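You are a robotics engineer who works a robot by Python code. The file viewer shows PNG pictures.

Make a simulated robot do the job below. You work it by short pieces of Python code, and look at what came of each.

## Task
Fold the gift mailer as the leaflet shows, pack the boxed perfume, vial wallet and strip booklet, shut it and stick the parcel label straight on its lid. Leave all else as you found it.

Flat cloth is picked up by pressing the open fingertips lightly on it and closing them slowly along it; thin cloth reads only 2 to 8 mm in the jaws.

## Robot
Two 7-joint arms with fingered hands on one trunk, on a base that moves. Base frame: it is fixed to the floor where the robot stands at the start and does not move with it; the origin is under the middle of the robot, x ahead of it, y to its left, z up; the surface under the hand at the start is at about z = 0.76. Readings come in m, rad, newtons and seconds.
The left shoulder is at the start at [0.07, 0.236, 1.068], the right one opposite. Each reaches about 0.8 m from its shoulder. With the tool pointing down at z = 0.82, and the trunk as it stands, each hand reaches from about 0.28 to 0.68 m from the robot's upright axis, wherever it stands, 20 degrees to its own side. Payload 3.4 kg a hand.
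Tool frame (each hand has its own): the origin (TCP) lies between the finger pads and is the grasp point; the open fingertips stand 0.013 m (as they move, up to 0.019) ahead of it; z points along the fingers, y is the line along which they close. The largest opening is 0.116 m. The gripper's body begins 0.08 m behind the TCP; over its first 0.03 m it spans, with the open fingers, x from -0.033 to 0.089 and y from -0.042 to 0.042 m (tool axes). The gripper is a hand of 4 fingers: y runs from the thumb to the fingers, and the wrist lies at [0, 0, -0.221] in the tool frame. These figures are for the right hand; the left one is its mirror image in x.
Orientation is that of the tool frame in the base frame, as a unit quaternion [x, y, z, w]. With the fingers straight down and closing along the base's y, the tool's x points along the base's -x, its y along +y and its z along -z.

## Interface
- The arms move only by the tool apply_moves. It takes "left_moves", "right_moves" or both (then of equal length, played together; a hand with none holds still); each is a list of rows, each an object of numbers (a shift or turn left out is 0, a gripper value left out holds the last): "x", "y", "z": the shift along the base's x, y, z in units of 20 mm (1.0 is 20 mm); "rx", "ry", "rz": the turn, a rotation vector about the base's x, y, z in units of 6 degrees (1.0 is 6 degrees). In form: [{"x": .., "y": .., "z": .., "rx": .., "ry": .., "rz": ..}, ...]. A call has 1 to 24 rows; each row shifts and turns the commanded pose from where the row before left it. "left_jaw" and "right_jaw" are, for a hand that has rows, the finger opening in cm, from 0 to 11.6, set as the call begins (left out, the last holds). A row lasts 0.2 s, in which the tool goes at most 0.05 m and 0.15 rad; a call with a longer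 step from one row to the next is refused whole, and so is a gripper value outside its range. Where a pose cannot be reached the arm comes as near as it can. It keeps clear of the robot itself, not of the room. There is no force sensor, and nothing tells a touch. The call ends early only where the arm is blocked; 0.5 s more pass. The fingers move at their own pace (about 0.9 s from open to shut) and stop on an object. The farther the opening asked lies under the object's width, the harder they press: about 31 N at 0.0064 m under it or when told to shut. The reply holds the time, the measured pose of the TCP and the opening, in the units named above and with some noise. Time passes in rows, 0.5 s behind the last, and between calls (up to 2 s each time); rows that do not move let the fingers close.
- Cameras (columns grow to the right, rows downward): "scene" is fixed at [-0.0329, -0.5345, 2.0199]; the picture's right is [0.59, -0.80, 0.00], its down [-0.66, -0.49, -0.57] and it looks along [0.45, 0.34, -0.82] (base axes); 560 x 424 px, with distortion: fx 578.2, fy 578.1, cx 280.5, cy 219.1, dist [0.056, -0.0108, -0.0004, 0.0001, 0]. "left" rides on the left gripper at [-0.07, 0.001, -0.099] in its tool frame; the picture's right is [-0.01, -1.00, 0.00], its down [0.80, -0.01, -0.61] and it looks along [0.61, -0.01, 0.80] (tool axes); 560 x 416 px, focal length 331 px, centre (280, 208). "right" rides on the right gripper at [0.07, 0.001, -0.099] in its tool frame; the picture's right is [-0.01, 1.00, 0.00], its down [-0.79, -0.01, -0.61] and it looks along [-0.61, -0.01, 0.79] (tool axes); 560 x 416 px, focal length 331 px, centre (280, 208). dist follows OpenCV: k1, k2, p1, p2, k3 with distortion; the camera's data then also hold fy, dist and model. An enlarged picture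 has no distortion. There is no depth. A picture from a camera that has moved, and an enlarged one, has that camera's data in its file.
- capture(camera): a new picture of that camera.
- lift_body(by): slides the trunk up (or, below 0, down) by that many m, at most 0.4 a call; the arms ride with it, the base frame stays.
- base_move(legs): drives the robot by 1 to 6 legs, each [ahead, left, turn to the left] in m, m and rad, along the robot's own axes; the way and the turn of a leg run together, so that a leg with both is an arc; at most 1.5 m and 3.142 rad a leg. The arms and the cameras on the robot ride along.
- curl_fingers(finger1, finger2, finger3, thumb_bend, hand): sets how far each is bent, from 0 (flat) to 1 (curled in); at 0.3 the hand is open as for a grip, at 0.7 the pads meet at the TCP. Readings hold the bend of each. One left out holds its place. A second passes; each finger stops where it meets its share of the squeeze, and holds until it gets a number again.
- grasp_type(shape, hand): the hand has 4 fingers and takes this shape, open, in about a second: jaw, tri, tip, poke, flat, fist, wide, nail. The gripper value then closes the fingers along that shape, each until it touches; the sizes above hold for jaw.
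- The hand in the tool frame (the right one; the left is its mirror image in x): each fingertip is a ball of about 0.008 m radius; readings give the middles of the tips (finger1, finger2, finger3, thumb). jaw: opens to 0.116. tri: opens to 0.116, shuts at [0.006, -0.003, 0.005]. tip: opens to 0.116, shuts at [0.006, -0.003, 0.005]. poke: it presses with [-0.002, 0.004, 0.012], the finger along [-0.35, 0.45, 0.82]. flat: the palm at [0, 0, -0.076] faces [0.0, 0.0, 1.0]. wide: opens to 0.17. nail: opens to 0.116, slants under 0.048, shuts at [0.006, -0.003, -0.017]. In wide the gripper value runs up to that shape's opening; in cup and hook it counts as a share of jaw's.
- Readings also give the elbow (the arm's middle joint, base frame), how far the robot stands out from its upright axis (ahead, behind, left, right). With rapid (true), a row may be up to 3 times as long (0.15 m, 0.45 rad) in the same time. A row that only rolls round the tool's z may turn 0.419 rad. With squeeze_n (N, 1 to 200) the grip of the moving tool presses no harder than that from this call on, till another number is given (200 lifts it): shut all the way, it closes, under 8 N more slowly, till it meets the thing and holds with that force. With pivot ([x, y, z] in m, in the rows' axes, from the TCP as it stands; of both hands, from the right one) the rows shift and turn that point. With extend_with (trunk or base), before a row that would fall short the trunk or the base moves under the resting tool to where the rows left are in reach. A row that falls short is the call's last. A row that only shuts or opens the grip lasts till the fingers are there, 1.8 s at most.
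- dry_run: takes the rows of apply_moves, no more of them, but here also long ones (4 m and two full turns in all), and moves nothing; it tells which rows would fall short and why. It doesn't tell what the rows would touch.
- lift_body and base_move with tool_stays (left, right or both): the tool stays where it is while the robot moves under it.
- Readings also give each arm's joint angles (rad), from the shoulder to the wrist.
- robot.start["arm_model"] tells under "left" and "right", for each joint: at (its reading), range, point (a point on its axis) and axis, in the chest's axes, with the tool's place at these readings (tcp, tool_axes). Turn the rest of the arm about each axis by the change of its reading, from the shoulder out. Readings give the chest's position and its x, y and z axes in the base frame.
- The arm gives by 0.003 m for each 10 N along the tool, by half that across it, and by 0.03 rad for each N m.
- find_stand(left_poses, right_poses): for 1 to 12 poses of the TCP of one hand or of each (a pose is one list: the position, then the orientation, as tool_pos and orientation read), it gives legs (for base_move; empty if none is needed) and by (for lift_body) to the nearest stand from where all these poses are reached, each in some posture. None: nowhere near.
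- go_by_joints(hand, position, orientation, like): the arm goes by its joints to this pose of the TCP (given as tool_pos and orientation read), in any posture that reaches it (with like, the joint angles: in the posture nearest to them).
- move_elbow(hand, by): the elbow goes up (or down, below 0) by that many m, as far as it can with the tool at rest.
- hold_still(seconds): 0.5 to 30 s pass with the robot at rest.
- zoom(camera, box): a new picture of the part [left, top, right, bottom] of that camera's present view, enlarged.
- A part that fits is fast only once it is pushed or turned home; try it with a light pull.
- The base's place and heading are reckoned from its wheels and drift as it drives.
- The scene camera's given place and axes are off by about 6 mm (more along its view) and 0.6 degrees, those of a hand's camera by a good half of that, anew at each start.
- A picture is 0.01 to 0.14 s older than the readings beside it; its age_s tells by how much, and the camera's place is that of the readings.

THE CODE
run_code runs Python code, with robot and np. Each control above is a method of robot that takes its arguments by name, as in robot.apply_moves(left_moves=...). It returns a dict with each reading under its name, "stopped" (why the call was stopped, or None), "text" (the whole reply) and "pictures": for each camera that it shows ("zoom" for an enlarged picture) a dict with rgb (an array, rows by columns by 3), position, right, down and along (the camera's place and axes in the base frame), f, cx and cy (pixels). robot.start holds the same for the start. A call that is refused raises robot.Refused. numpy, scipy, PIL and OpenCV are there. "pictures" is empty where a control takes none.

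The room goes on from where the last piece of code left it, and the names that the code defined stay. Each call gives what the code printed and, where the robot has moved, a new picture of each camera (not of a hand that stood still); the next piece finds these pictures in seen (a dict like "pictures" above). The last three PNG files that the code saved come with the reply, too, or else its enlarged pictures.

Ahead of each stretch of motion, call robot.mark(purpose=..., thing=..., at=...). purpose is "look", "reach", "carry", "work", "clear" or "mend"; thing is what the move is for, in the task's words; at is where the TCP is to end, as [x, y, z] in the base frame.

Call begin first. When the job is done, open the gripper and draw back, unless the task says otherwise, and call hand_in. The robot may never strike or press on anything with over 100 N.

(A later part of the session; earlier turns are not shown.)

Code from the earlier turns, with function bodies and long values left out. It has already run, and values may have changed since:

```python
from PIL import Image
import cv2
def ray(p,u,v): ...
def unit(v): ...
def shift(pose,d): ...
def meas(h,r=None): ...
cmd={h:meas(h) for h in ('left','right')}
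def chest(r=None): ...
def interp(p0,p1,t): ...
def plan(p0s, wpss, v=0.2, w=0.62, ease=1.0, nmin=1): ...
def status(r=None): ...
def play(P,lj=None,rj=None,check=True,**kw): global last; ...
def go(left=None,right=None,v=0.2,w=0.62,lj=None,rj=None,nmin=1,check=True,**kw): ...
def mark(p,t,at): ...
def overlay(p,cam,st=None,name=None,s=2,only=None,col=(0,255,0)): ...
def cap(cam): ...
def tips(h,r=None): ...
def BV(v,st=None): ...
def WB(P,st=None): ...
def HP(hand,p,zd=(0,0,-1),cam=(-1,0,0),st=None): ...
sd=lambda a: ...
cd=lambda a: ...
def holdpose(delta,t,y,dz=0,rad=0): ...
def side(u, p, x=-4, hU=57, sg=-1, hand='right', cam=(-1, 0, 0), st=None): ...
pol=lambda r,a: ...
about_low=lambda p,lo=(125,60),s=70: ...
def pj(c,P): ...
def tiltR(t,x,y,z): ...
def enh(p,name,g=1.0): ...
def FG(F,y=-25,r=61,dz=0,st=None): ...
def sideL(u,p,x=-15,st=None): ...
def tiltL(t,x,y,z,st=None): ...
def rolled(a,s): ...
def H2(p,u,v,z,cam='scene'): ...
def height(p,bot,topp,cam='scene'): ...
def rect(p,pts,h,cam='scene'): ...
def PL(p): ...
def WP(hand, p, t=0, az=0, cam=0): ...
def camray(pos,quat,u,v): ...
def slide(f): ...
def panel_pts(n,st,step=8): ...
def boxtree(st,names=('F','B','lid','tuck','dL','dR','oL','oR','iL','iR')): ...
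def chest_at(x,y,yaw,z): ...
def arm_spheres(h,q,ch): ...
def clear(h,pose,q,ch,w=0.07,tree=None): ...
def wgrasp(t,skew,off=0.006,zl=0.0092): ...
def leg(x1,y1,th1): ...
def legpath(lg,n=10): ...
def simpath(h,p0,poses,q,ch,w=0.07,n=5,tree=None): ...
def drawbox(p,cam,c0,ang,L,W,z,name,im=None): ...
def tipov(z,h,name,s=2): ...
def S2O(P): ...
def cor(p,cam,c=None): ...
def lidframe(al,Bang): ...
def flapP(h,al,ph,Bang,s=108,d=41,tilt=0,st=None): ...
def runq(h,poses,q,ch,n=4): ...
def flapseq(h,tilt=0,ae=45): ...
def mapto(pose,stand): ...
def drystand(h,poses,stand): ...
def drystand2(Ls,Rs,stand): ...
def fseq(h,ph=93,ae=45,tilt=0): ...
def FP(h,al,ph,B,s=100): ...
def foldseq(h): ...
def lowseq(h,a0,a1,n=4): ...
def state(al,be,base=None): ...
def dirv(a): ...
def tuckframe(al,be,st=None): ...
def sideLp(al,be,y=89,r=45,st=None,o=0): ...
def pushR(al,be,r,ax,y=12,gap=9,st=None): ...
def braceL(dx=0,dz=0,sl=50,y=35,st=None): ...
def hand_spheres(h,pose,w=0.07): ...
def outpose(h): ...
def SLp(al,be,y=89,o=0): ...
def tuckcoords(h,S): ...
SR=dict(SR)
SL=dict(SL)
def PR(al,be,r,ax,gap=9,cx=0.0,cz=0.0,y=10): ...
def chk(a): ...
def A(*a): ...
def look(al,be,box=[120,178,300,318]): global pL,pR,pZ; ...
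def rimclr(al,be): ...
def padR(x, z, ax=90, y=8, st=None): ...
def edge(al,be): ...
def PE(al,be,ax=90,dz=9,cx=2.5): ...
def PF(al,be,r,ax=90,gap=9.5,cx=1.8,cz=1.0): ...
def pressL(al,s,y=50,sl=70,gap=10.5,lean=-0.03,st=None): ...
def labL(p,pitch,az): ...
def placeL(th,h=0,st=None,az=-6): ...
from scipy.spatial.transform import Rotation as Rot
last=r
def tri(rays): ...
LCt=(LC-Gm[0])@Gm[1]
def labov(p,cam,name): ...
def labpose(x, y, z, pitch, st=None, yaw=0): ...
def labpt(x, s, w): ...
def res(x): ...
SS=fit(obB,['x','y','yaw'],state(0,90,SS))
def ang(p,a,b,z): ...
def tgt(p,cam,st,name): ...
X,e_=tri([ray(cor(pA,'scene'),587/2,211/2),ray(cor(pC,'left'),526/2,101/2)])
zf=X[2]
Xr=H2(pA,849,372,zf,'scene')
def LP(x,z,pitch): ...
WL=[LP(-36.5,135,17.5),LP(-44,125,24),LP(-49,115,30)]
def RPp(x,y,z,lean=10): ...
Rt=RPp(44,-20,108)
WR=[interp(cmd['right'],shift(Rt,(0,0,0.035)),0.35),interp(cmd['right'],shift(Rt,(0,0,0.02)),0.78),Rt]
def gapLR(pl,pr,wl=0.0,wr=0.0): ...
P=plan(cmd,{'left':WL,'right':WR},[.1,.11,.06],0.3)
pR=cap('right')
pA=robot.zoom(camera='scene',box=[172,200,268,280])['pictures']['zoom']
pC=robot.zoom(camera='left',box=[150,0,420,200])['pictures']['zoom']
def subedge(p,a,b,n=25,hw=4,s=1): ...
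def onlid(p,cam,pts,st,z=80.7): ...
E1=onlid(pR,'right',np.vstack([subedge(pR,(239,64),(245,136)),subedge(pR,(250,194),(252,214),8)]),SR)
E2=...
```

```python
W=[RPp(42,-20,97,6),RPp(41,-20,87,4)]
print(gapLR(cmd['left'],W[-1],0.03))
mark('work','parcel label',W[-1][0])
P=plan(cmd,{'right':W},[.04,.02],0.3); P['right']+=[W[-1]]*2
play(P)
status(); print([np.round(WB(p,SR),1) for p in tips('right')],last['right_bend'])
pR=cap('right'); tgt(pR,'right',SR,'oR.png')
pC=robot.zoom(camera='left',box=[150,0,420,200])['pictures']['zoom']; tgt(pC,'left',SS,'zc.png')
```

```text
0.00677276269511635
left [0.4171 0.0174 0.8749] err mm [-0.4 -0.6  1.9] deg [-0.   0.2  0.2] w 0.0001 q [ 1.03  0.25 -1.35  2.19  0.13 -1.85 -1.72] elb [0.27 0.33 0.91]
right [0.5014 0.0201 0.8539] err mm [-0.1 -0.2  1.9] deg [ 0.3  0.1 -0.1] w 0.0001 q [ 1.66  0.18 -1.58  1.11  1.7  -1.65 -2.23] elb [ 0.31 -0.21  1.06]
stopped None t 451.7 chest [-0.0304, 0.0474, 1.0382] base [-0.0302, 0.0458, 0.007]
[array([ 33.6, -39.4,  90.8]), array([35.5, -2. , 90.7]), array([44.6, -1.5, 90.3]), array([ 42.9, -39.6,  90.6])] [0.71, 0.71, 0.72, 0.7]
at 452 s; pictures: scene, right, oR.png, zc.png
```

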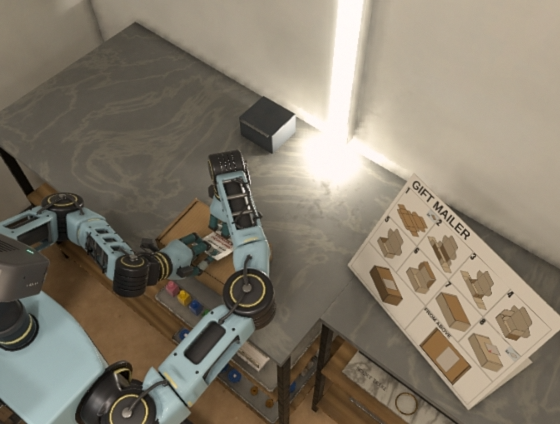

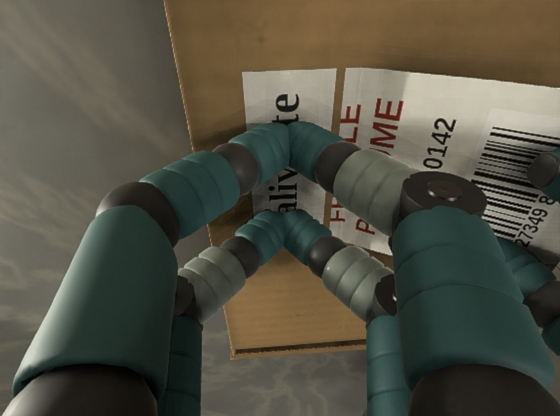

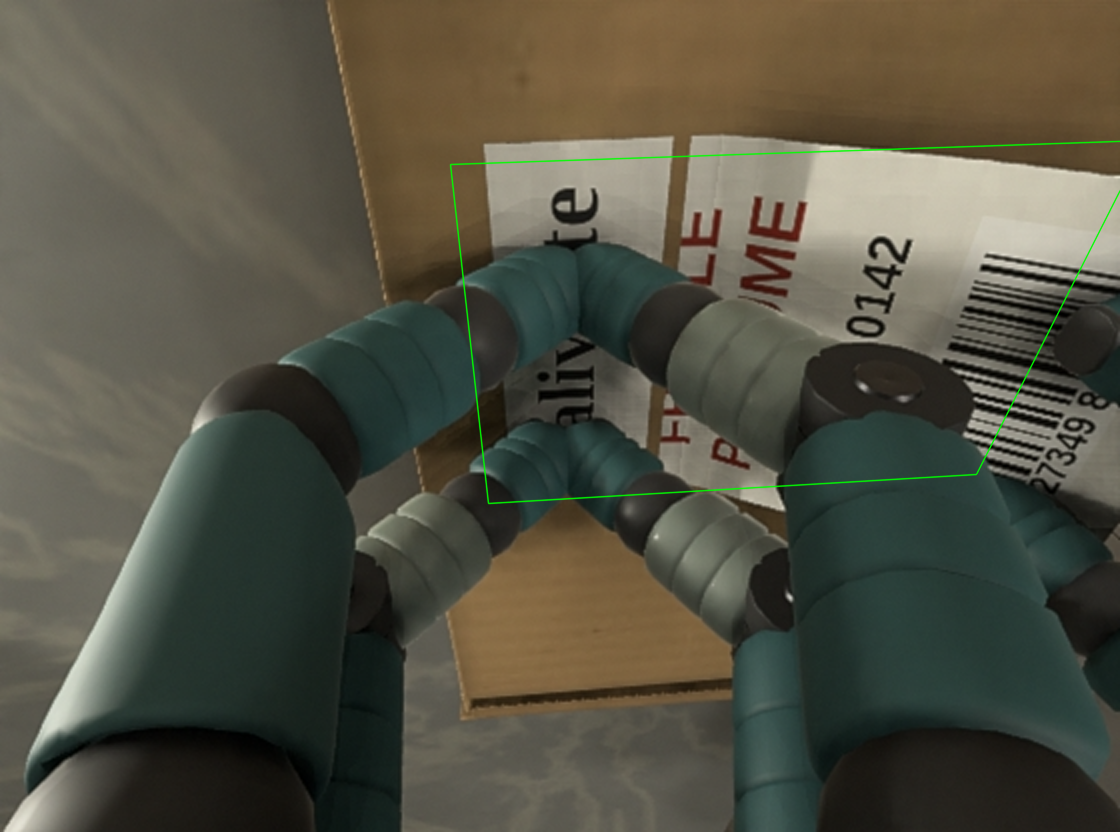

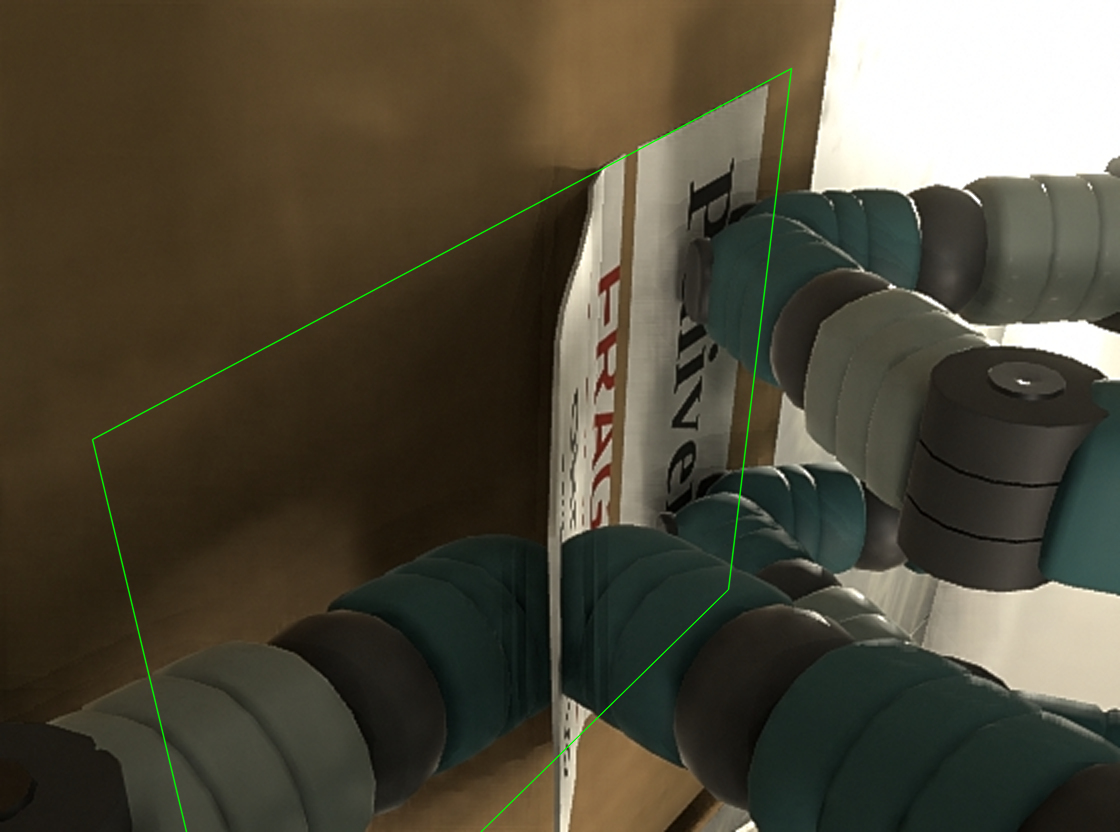

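```python
mark('clear','parcel label',cmd['left'][0])
r=robot.curl_fingers(finger3=0.61,thumb_bend=0.61,hand='left'); last=r
status(); print(last['left_bend'],[np.round(WB(p,SS),1) for p in tips('left')])
pR=cap('right'); tgt(pR,'right',SR,'oR.png')
pC=robot.zoom(camera='left',box=[150,0,450,300])['pictures']['zoom']; tgt(pC,'left',SS,'zc.png')
```

```text
left [0.4168 0.0175 0.8751] err mm [-0.7 -0.5  2.1] deg [-0.   0.2  0.2] w 0.0084 q [ 1.04  0.25 -1.35  2.19  0.13 -1.85 -1.72] elb [0.27 0.33 0.91]
right [0.5014 0.0201 0.8539] err mm [-0.1 -0.2  1.9] deg [ 0.3 -0.   0.1] w 0.0001 q [ 1.66  0.18 -1.58  1.1   1.7  -1.65 -2.23] elb [ 0.31 -0.21  1.06]
stopped None t 453.3 chest [-0.0307, 0.0474, 1.0381] base [-0.0302, 0.0458, 0.007]
[0.71, 0.71, 0.62, 0.63] [array([-37.3,   1.2, 106. ]), array([-41.7, -36.6, 107.7]), array([-25.8, -37. , 128.9]), array([-23.5,   0.9, 126. ])]
at 453 s; pictures: scene, left, oR.png, zc.png
```

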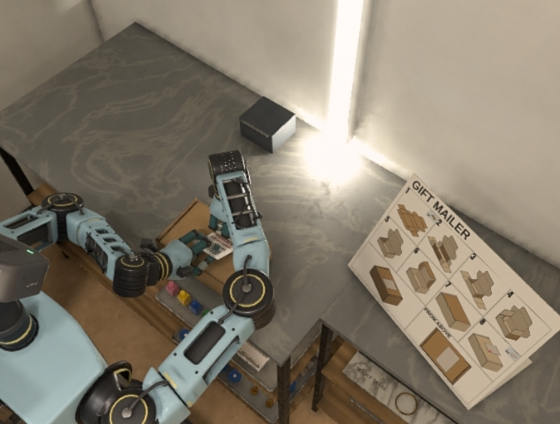

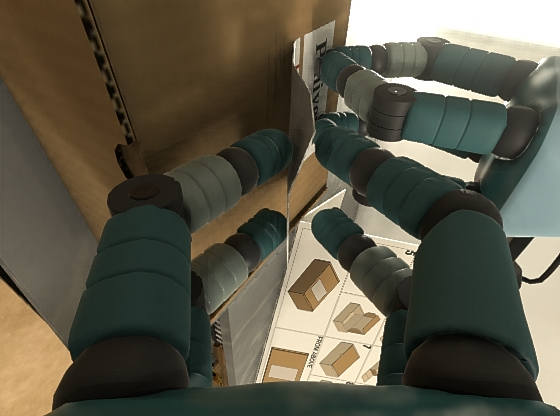

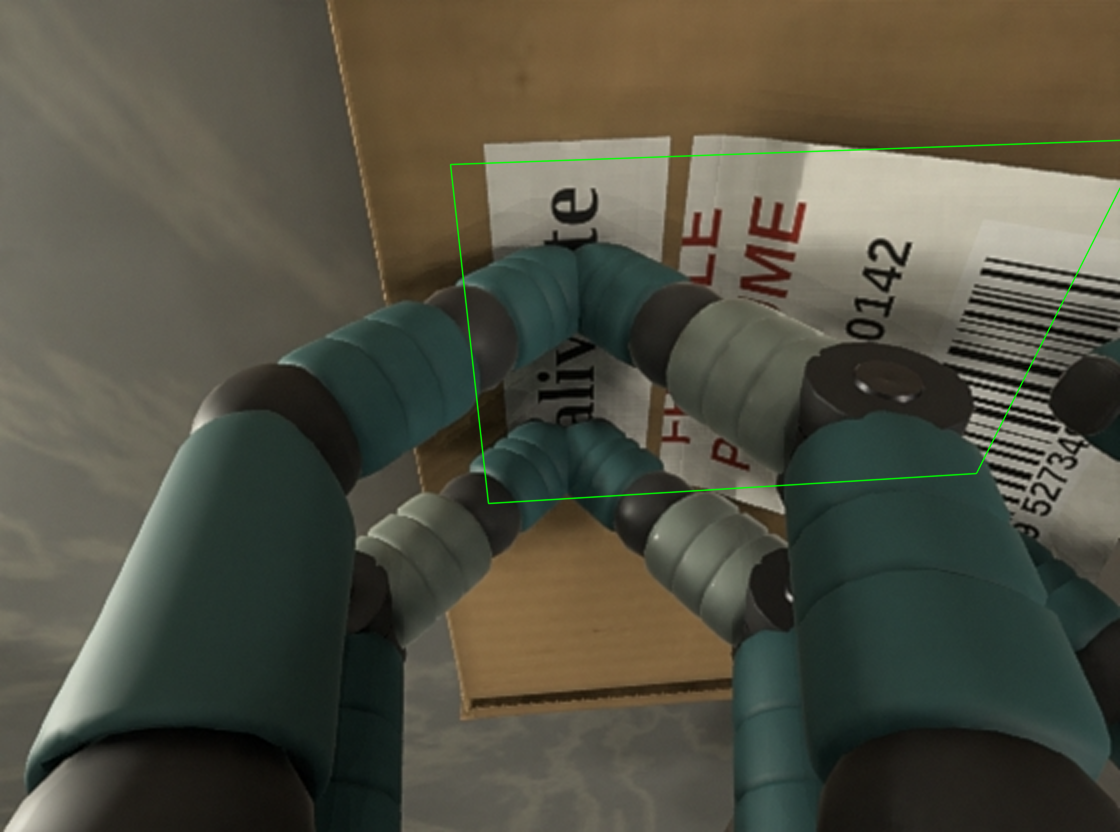

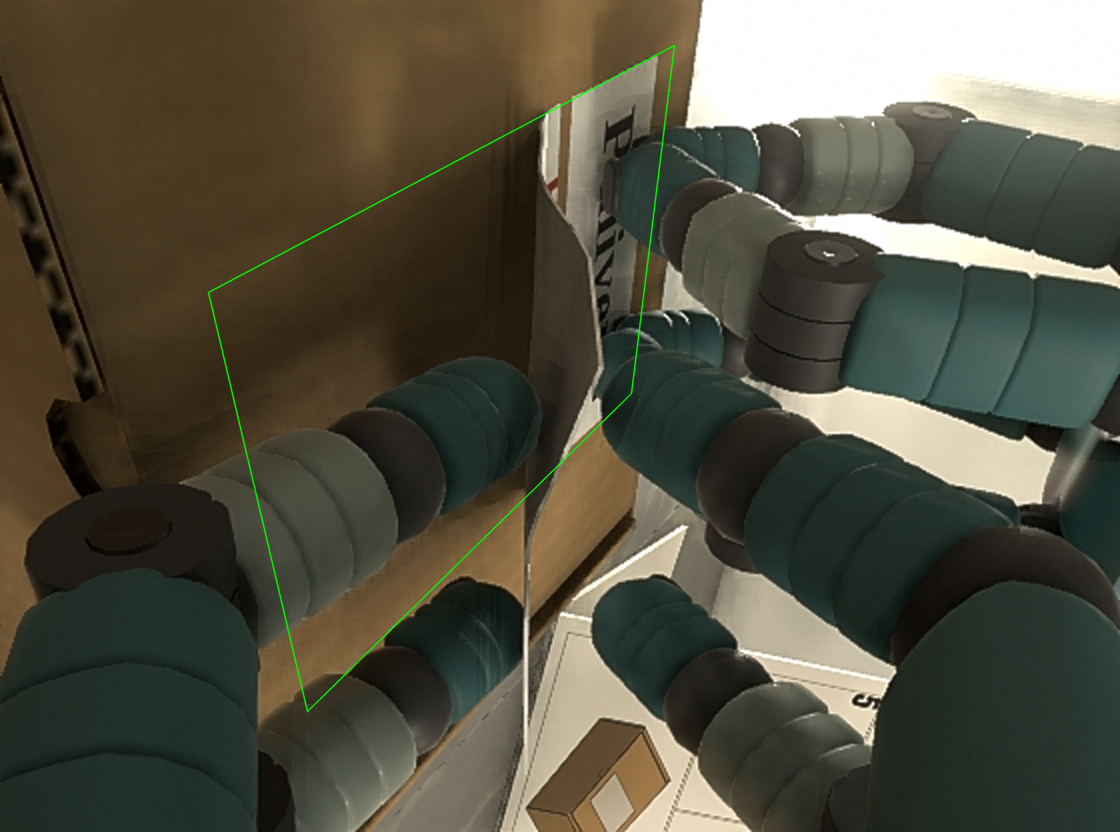

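```python
z=robot.zoom(camera='scene',box=[182,222,238,268])['pictures']['zoom']; Image.fromarray(cv2.resize(z['rgb'],None,fx=2,fy=2,interpolation=cv2.INTER_CUBIC)).save('za.png')
z=robot.zoom(camera='left',box=[240,20,370,200])['pictures']['zoom']; Image.fromarray(cv2.resize(z['rgb'],None,fx=2,fy=2,interpolation=cv2.INTER_CUBIC)).save('zc.png')
z=robot.zoom(camera='left',box=[240,170,370,320])['pictures']['zoom']; Image.fromarray(cv2.resize(z['rgb'],None,fx=2,fy=2,interpolation=cv2.INTER_CUBIC)).save('zd.png')
```

```text
at 453 s; pictures: za.png, zc.png, zd.png
```

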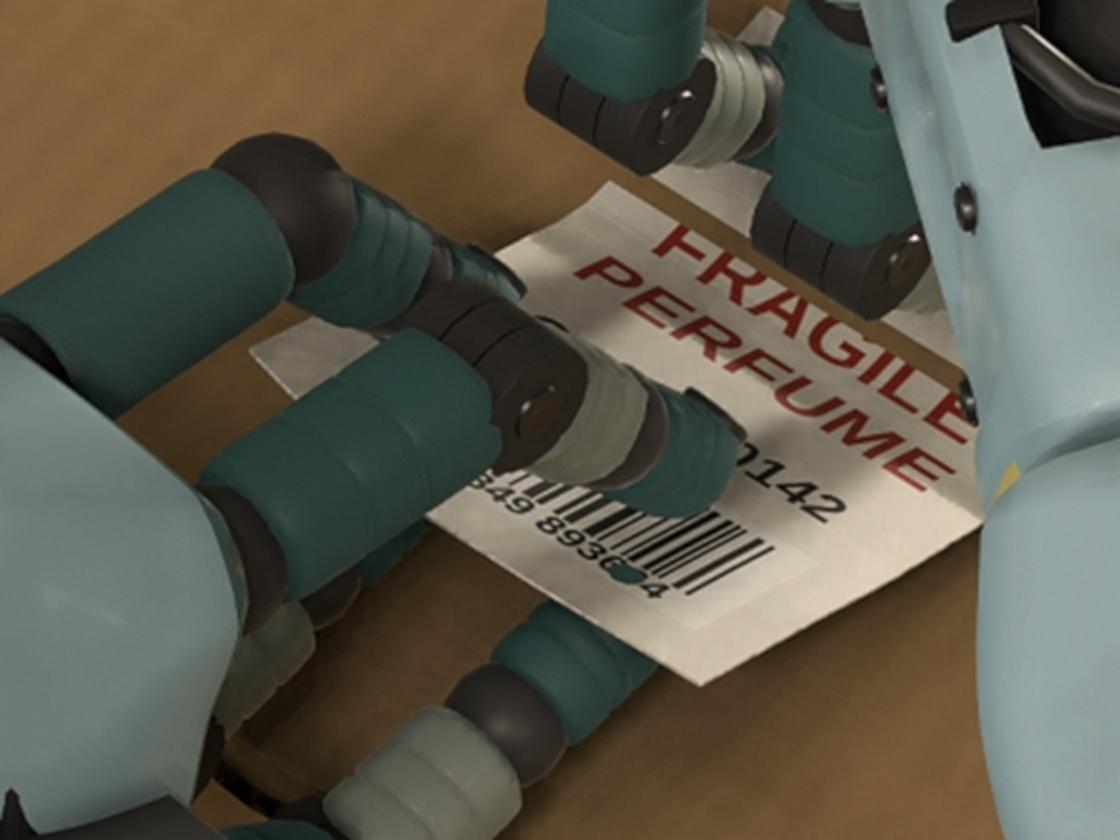

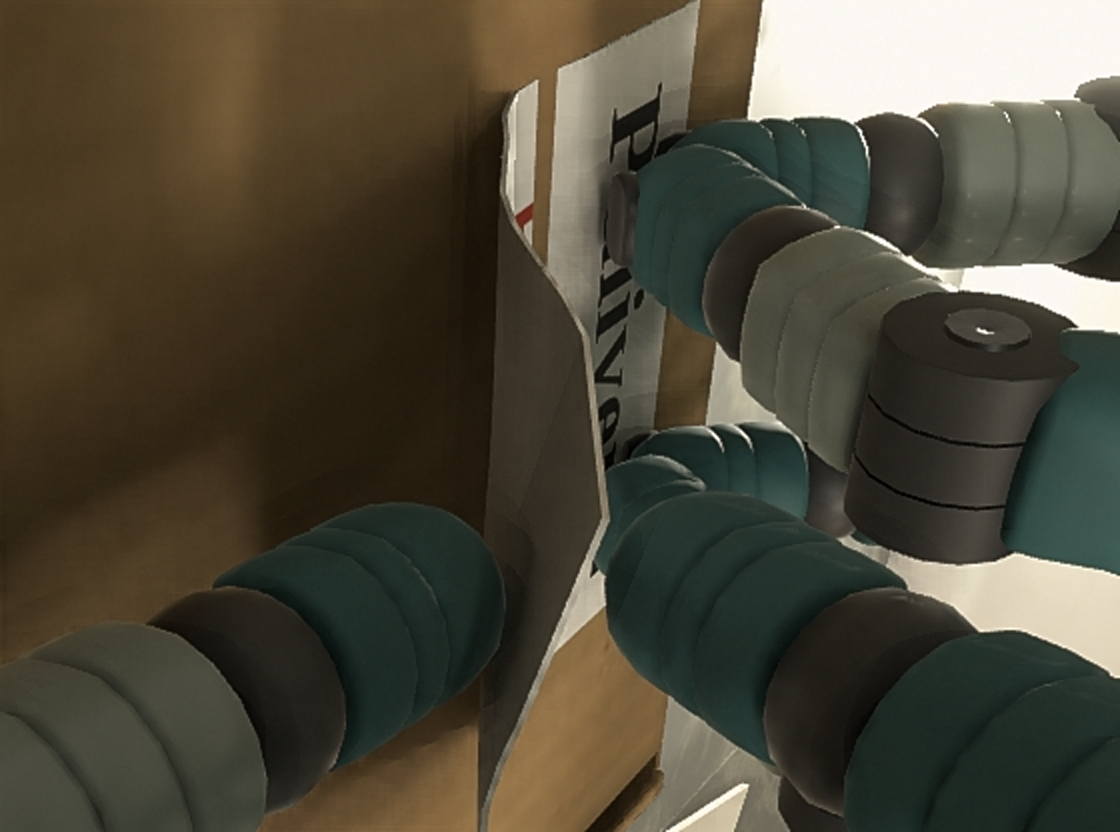

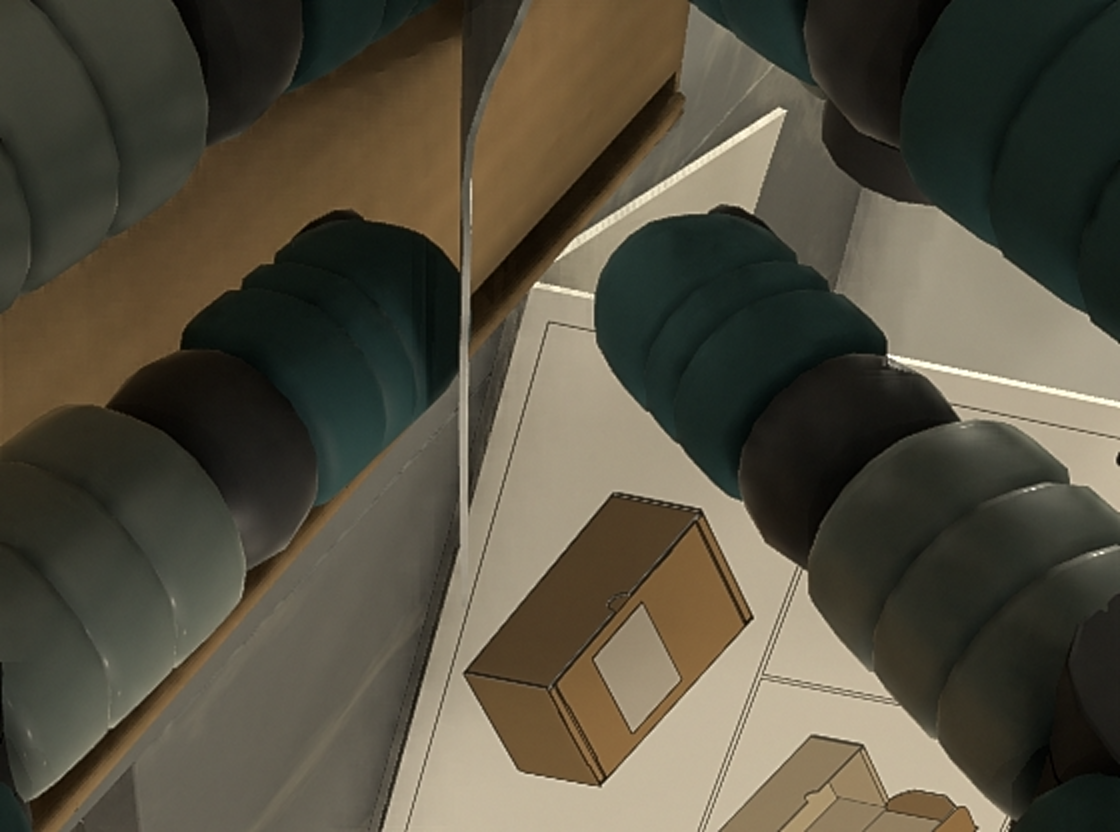

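```python
Lw=shift(cmd['left'],(-0.030,0.0,0.002))
simpath('left',cmd['left'],[Lw],np.array(last['left_joint angles']),chest(),0.0)
mark('clear','parcel label',Lw[0])
go(left=[Lw],v=0.04,w=0.3)
status(); print(last['left_bend'])
z=robot.zoom(camera='scene',box=[176,218,244,274])['pictures']['zoom']; tgt(z,'scene',SS,'za.png')
pR=cap('right'); tgt(pR,'right',SR,'oR.png')
pC=robot.zoom(camera='left',box=[150,0,450,300])['pictures']['zoom']; tgt(pC,'left',SS,'zc.png')
```

```text
[0.388 0.018 0.875] err 0.000 [ 1.02  0.24 -1.38  2.26  0.11 -1.93 -1.69] {'leaf': 0.338, 'box': 0.012, 'wall': 0.55, 'table': 0.088} [0.27 0.32 0.9 ]
left [0.3861 0.0177 0.8754] err mm [-1.4 -0.3  0.4] deg [ 0.1  0.1 -0.2] w 0.0085 q [ 1.02  0.23 -1.39  2.26  0.11 -1.94 -1.69] elb [0.27 0.32 0.9 ]
right [0.5011 0.0198 0.8539] err mm [-0.4 -0.5  1.9] deg [ 0.1  0.1 -0.2] w 0.0001 q [ 1.66  0.17 -1.58  1.1   1.7  -1.66 -2.23] elb [ 0.31 -0.2   1.06]
stopped None t 455.0 chest [-0.0309, 0.0474, 1.0381] base [-0.0302, 0.0458, 0.007]
[0.71, 0.7, 0.62, 0.63]
at 455 s; pictures: scene, left, za.png, oR.png, zc.png
```

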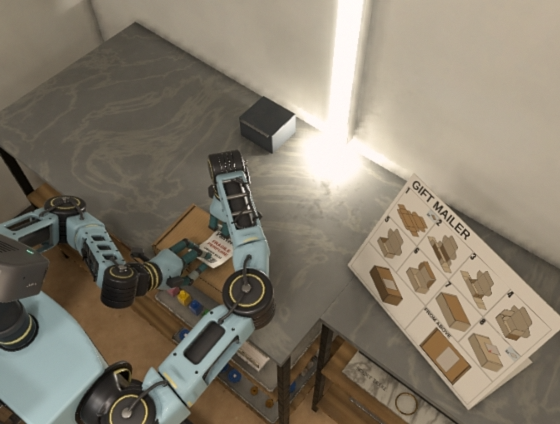

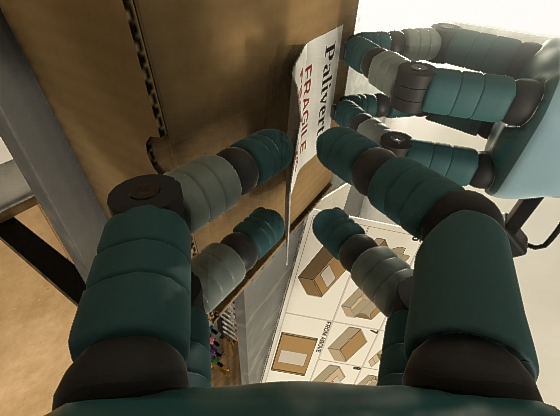

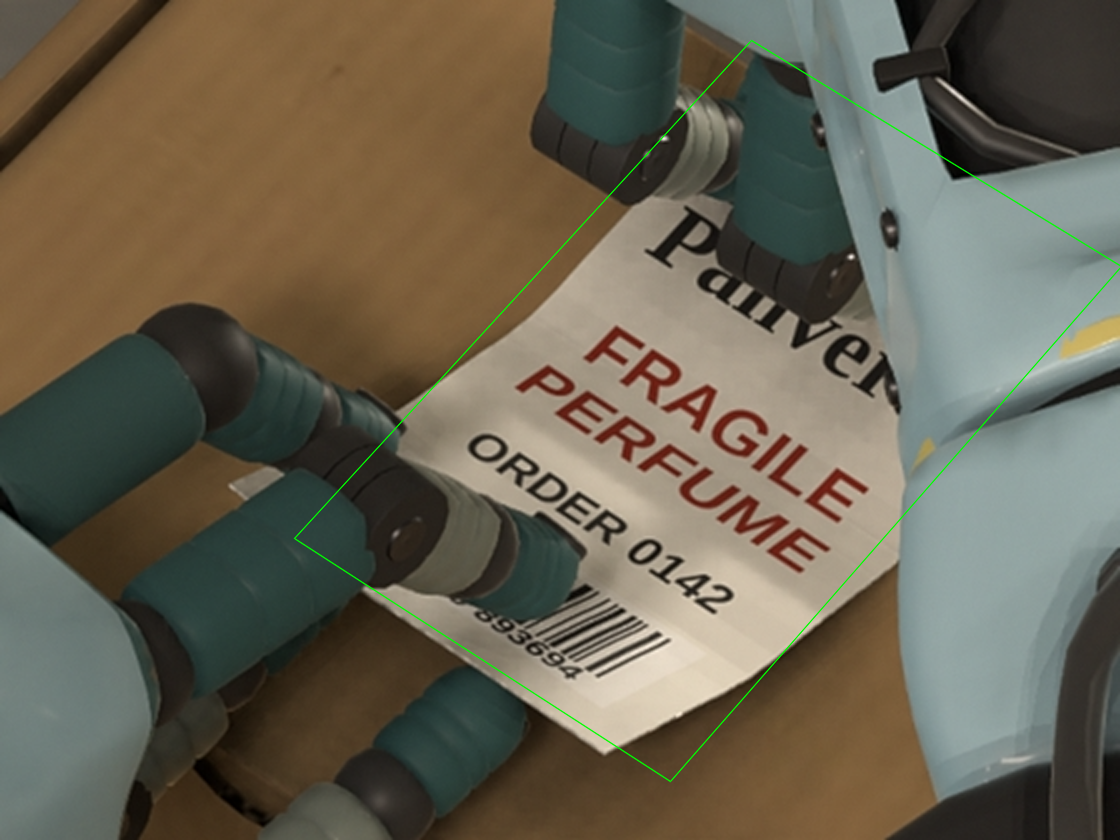

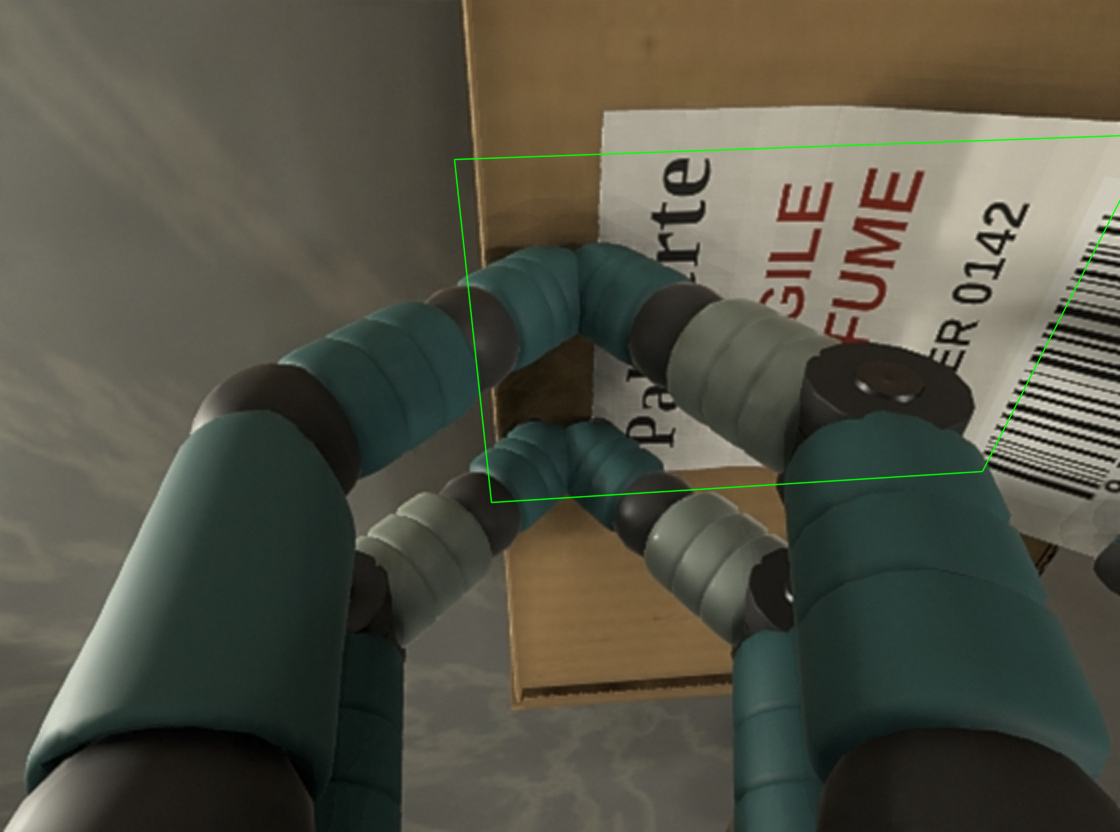

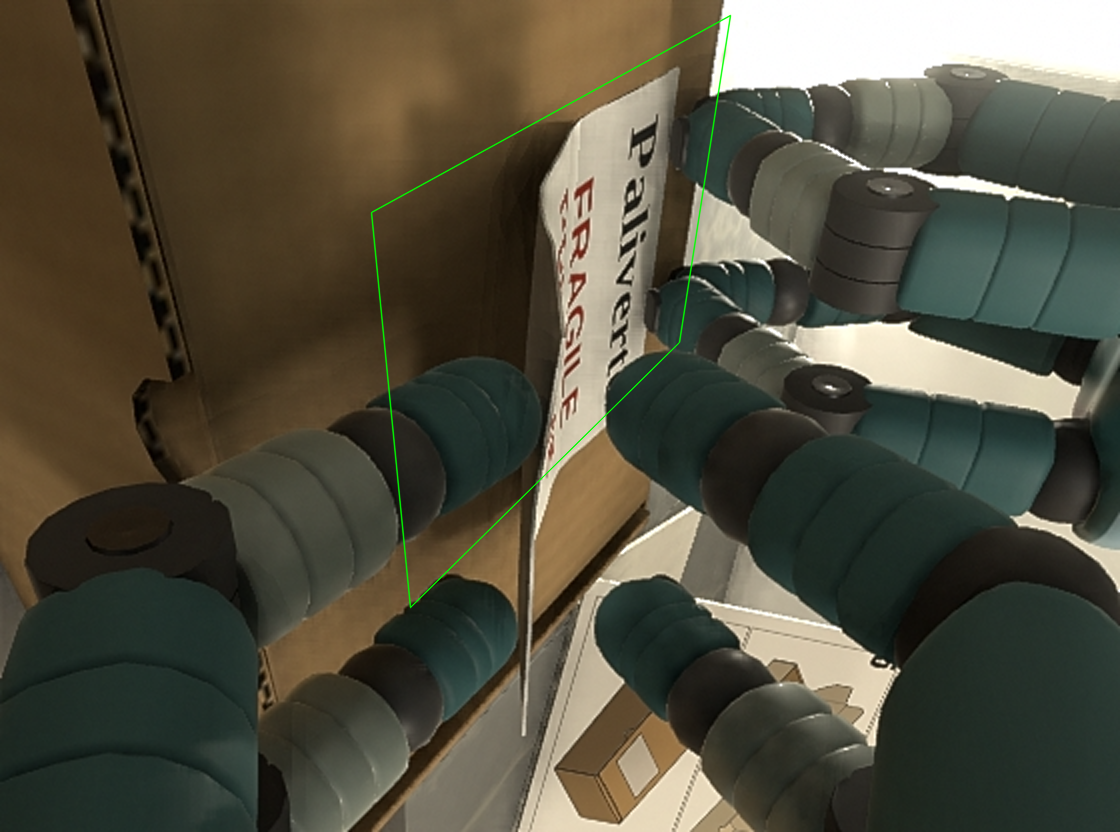

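```python
E1=onlid(pR,'right',np.vstack([subedge(pR,(302,60),(300,118)),subedge(pR,(297,180),(296,205),8)]),SR)
E2=onlid(pR,'right',np.vstack([subedge(pR,(231,4),(240,118)),subedge(pR,(246,200),(247,212),4),subedge(pR,(253,285),(256,348),10)]),SR)
for E in (E1,E2):
    k=np.polyfit(E[:,1],E[:,0],1); print('x at y=-20',np.polyval(k,-20).round(1),'deg',np.degrees(np.arctan(-k[0])).round(2),'rms',np.std(E[:,0]-np.polyval(k,E[:,1])).round(2))
print(onlid(pR,'right',[(604/2,111/2),(513/2,709/2)],SR))
pB=robot.zoom(camera='scene',box=[140,190,290,310])['pictures']['zoom']
SS2=dict(SS); SS2['x']-=0.023
overlay(pB,'scene',state(0,90,SS2),'zs.png',only=['lid','F','oR'])
pL=cap('left'); SL2=dict(SL); SL2['x']-=0.023; SL2['yaw']=2
overlay(pL,'left',state(0,90,SL2),'oL.png',only=['lid','F'])
```

```text
x at y=-20 36.6 deg -0.69 rms 0.11
x at y=-20 56.8 deg -0.77 rms 0.19
[[ 35.8596 -64.301 ]
 [ 59.7112 109.0799]]
at 455 s; pictures: zs.png, oL.png
```

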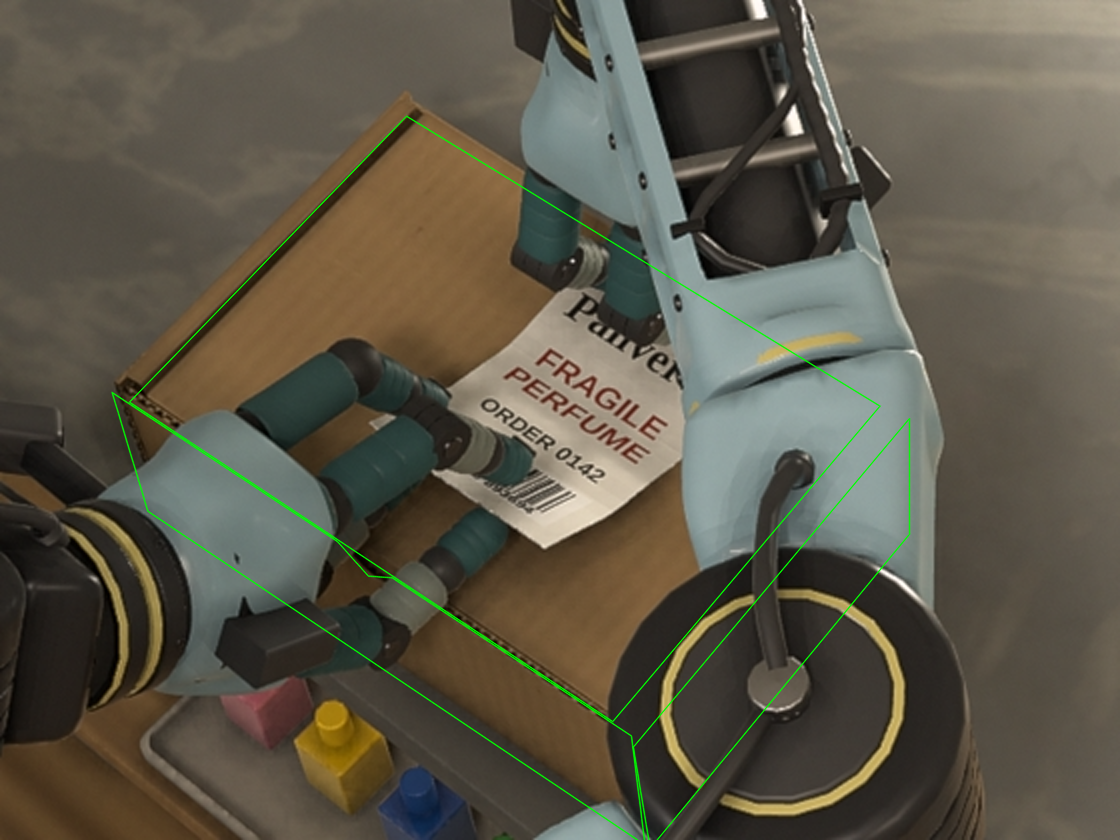

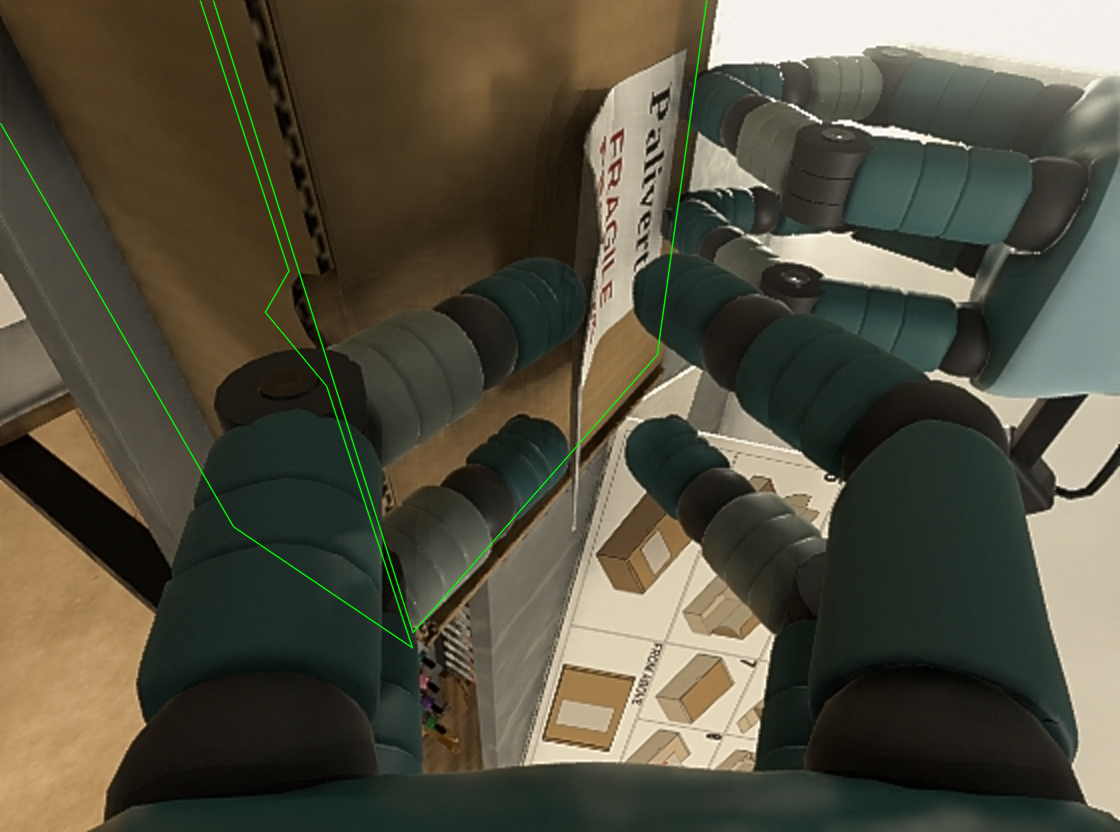

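```python
SS2=dict(SS); SS2.update(x=SS['x']-.0165,y=SS['y']-.003,yaw=SS['yaw']-0.95)
SR2=dict(SR); SR2.update(x=SR['x']-.0027-.0168,y=SR['y']-.004,yaw=SR['yaw']-0.75)
X,e_=tri([ray(cor(z,'scene'),605/2,752/2),ray(cor(pC,'left'),524/2,735/2)]); print(WB(X,SS2).round(1),e_)
Pm,Rm=meas('left'); print('corner in tool',((X-Pm)@Rm*1000).round(1),'at grasp',(LCt[1]*1000).round(1), last['left_fingertips'])
print([np.round(WB(p,SS2),1) for p in tips('left')],[np.round(WB(p,SR2),1) for p in tips('right')])
z1=robot.zoom(camera='left',box=[235,120,345,280])['pictures']['zoom']; Image.fromarray(cv2.resize(z1['rgb'],None,fx=2,fy=2,interpolation=cv2.INTER_CUBIC)).save('zc.png')
z2=robot.zoom(camera='scene',box=[186,240,236,282])['pictures']['zoom']; Image.fromarray(cv2.resize(z2['rgb'],None,fx=2,fy=2,interpolation=cv2.INTER_CUBIC)).save('za.png')
```

```text
[-51.8 -58.4 113.7] [1.3, 1.3]
corner in tool [43.1  0.4  7.5] at grasp [40.1  1.3 -4.5] [[-0.0195, 0.0062, 0.0047], [0.0188, 0.0087, 0.0044], [0.0187, -0.0194, 0.0063], [-0.0193, -0.0181, 0.005]]
[array([-51.3,   4.1, 106.3]), array([-56.7, -33.9, 106.9]), array([-39.4, -34. , 129.2]), array([-37.5,   3.9, 126.3])] [array([ 53.4, -35.6,  90.8]), array([54.8,  1.8, 90.7]), array([63.9,  2.4, 90.2]), array([ 62.7, -35.7,  90.7])]
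at 455 s; pictures: zc.png, za.png
```

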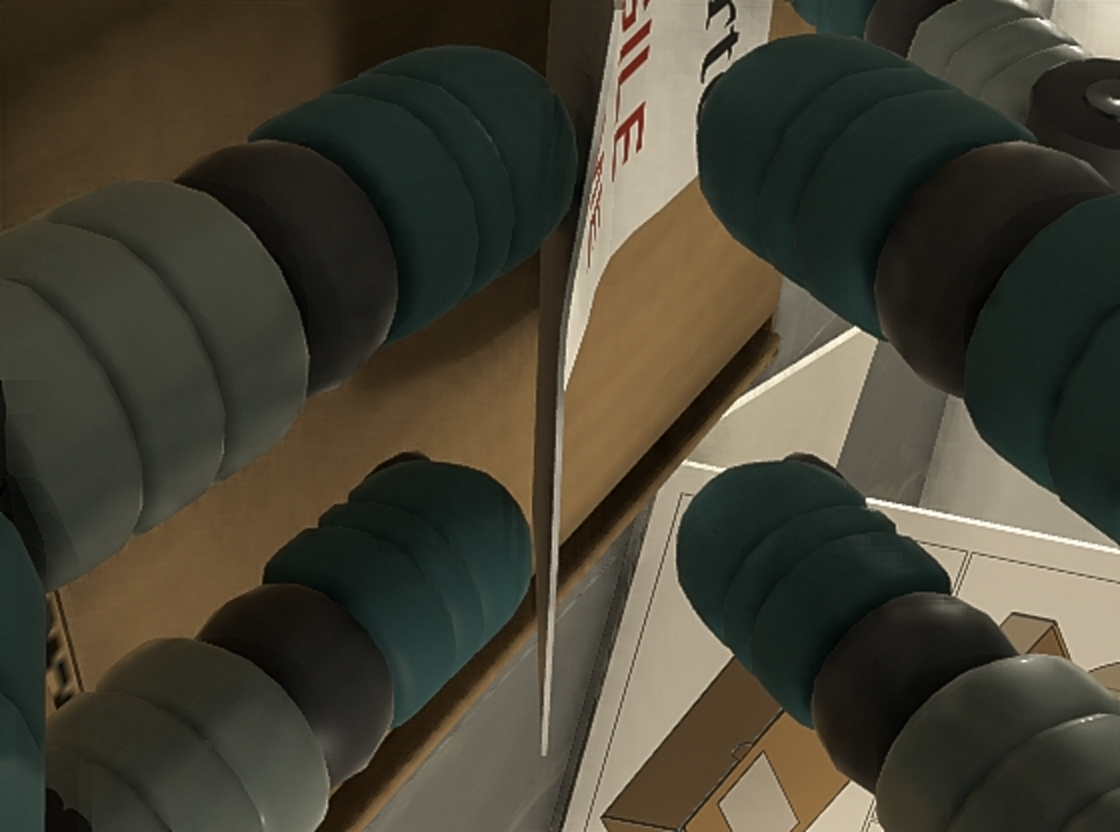

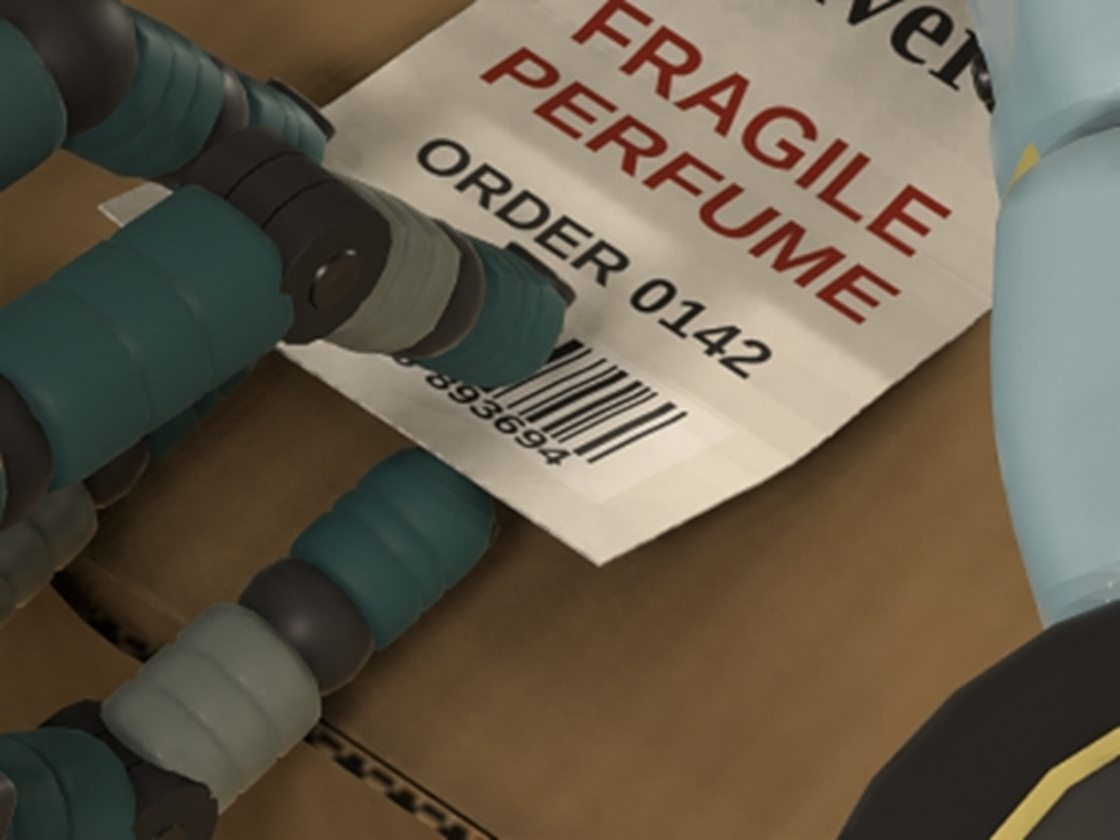

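```python
Pm,Rm=cmd['left']; piv=Pm+Rm@A(0,0.007,0.005); axy=BV(A(0,1,0),SS2)
def rotp(pose,piv,ax,deg):
    Rr=Rot.from_rotvec(unit(ax)*np.radians(deg)).as_matrix(); return (piv+Rr@(pose[0]-piv),Rr@pose[1])
La=shift(rotp(cmd['left'],piv,axy,6),(0,0,-0.002)); Lb=shift(rotp(cmd['left'],piv,axy,18),(-0.015,0,-0.003))
Ra=shift(cmd['right'],(0,0,-0.0015))
BOX=boxtree(state(0,90,SS2))
simpath('left',cmd['left'],[La,Lb],np.array(last['left_joint angles']),chest(),0.0); print(gapLR(La,Ra,0.03),gapLR(Lb,Ra,0.03))
mark('mend','parcel label',Lb[0])
go(left=[La,Lb],right=[Ra,Ra],v=0.03,w=0.3)
status(); print(last['left_bend'],last['right_bend'],last['left_width'])
z=robot.zoom(camera='scene',box=[170,222,238,278])['pictures']['zoom']; tgt(z,'scene',SS2,'za.png')
pR=cap('right'); tgt(pR,'right',SR2,'oR.png')
pC=robot.zoom(camera='left',box=[150,0,450,300])['pictures']['zoom']; tgt(pC,'left',SS2,'zc.png')
```

```text
[0.388 0.018 0.873] err 0.000 [ 1.01  0.22 -1.3   2.23  0.23 -1.94 -1.72] {'leaf': 0.352, 'box': 0.015, 'wall': 0.573, 'table': 0.09} [0.27 0.32 0.9 ]
[0.375 0.018 0.872] err 0.000 [ 1.    0.18 -1.17  2.19  0.46 -2.01 -1.73] {'leaf': 0.353, 'box': 0.014, 'wall': 0.576, 'table': 0.094} [0.27 0.31 0.9 ]
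0.03419126379082377 0.045857941298295374
left [0.3749 0.0178 0.8727] err mm [-0.3 -0.2  1. ] deg [ 0.1 -0.3 -0.1] w 0.0117 q [ 1.01  0.18 -1.18  2.2   0.47 -2.01 -1.72] elb [0.27 0.31 0.9 ]
right [0.5013 0.0198 0.8538] err mm [-0.2 -0.5  3.3] deg [-0.   0.1 -0.2] w 0.0001 q [ 1.66  0.17 -1.58  1.09  1.7  -1.66 -2.24] elb [ 0.31 -0.2   1.06]
stopped None t 457.0 chest [-0.0317, 0.0478, 1.0381] base [-0.0302, 0.0458, 0.007]
[0.71, 0.68, 0.61, 0.61] [0.71, 0.71, 0.72, 0.7] 0.0117
at 457 s; pictures: scene, left, za.png, oR.png, zc.png
```

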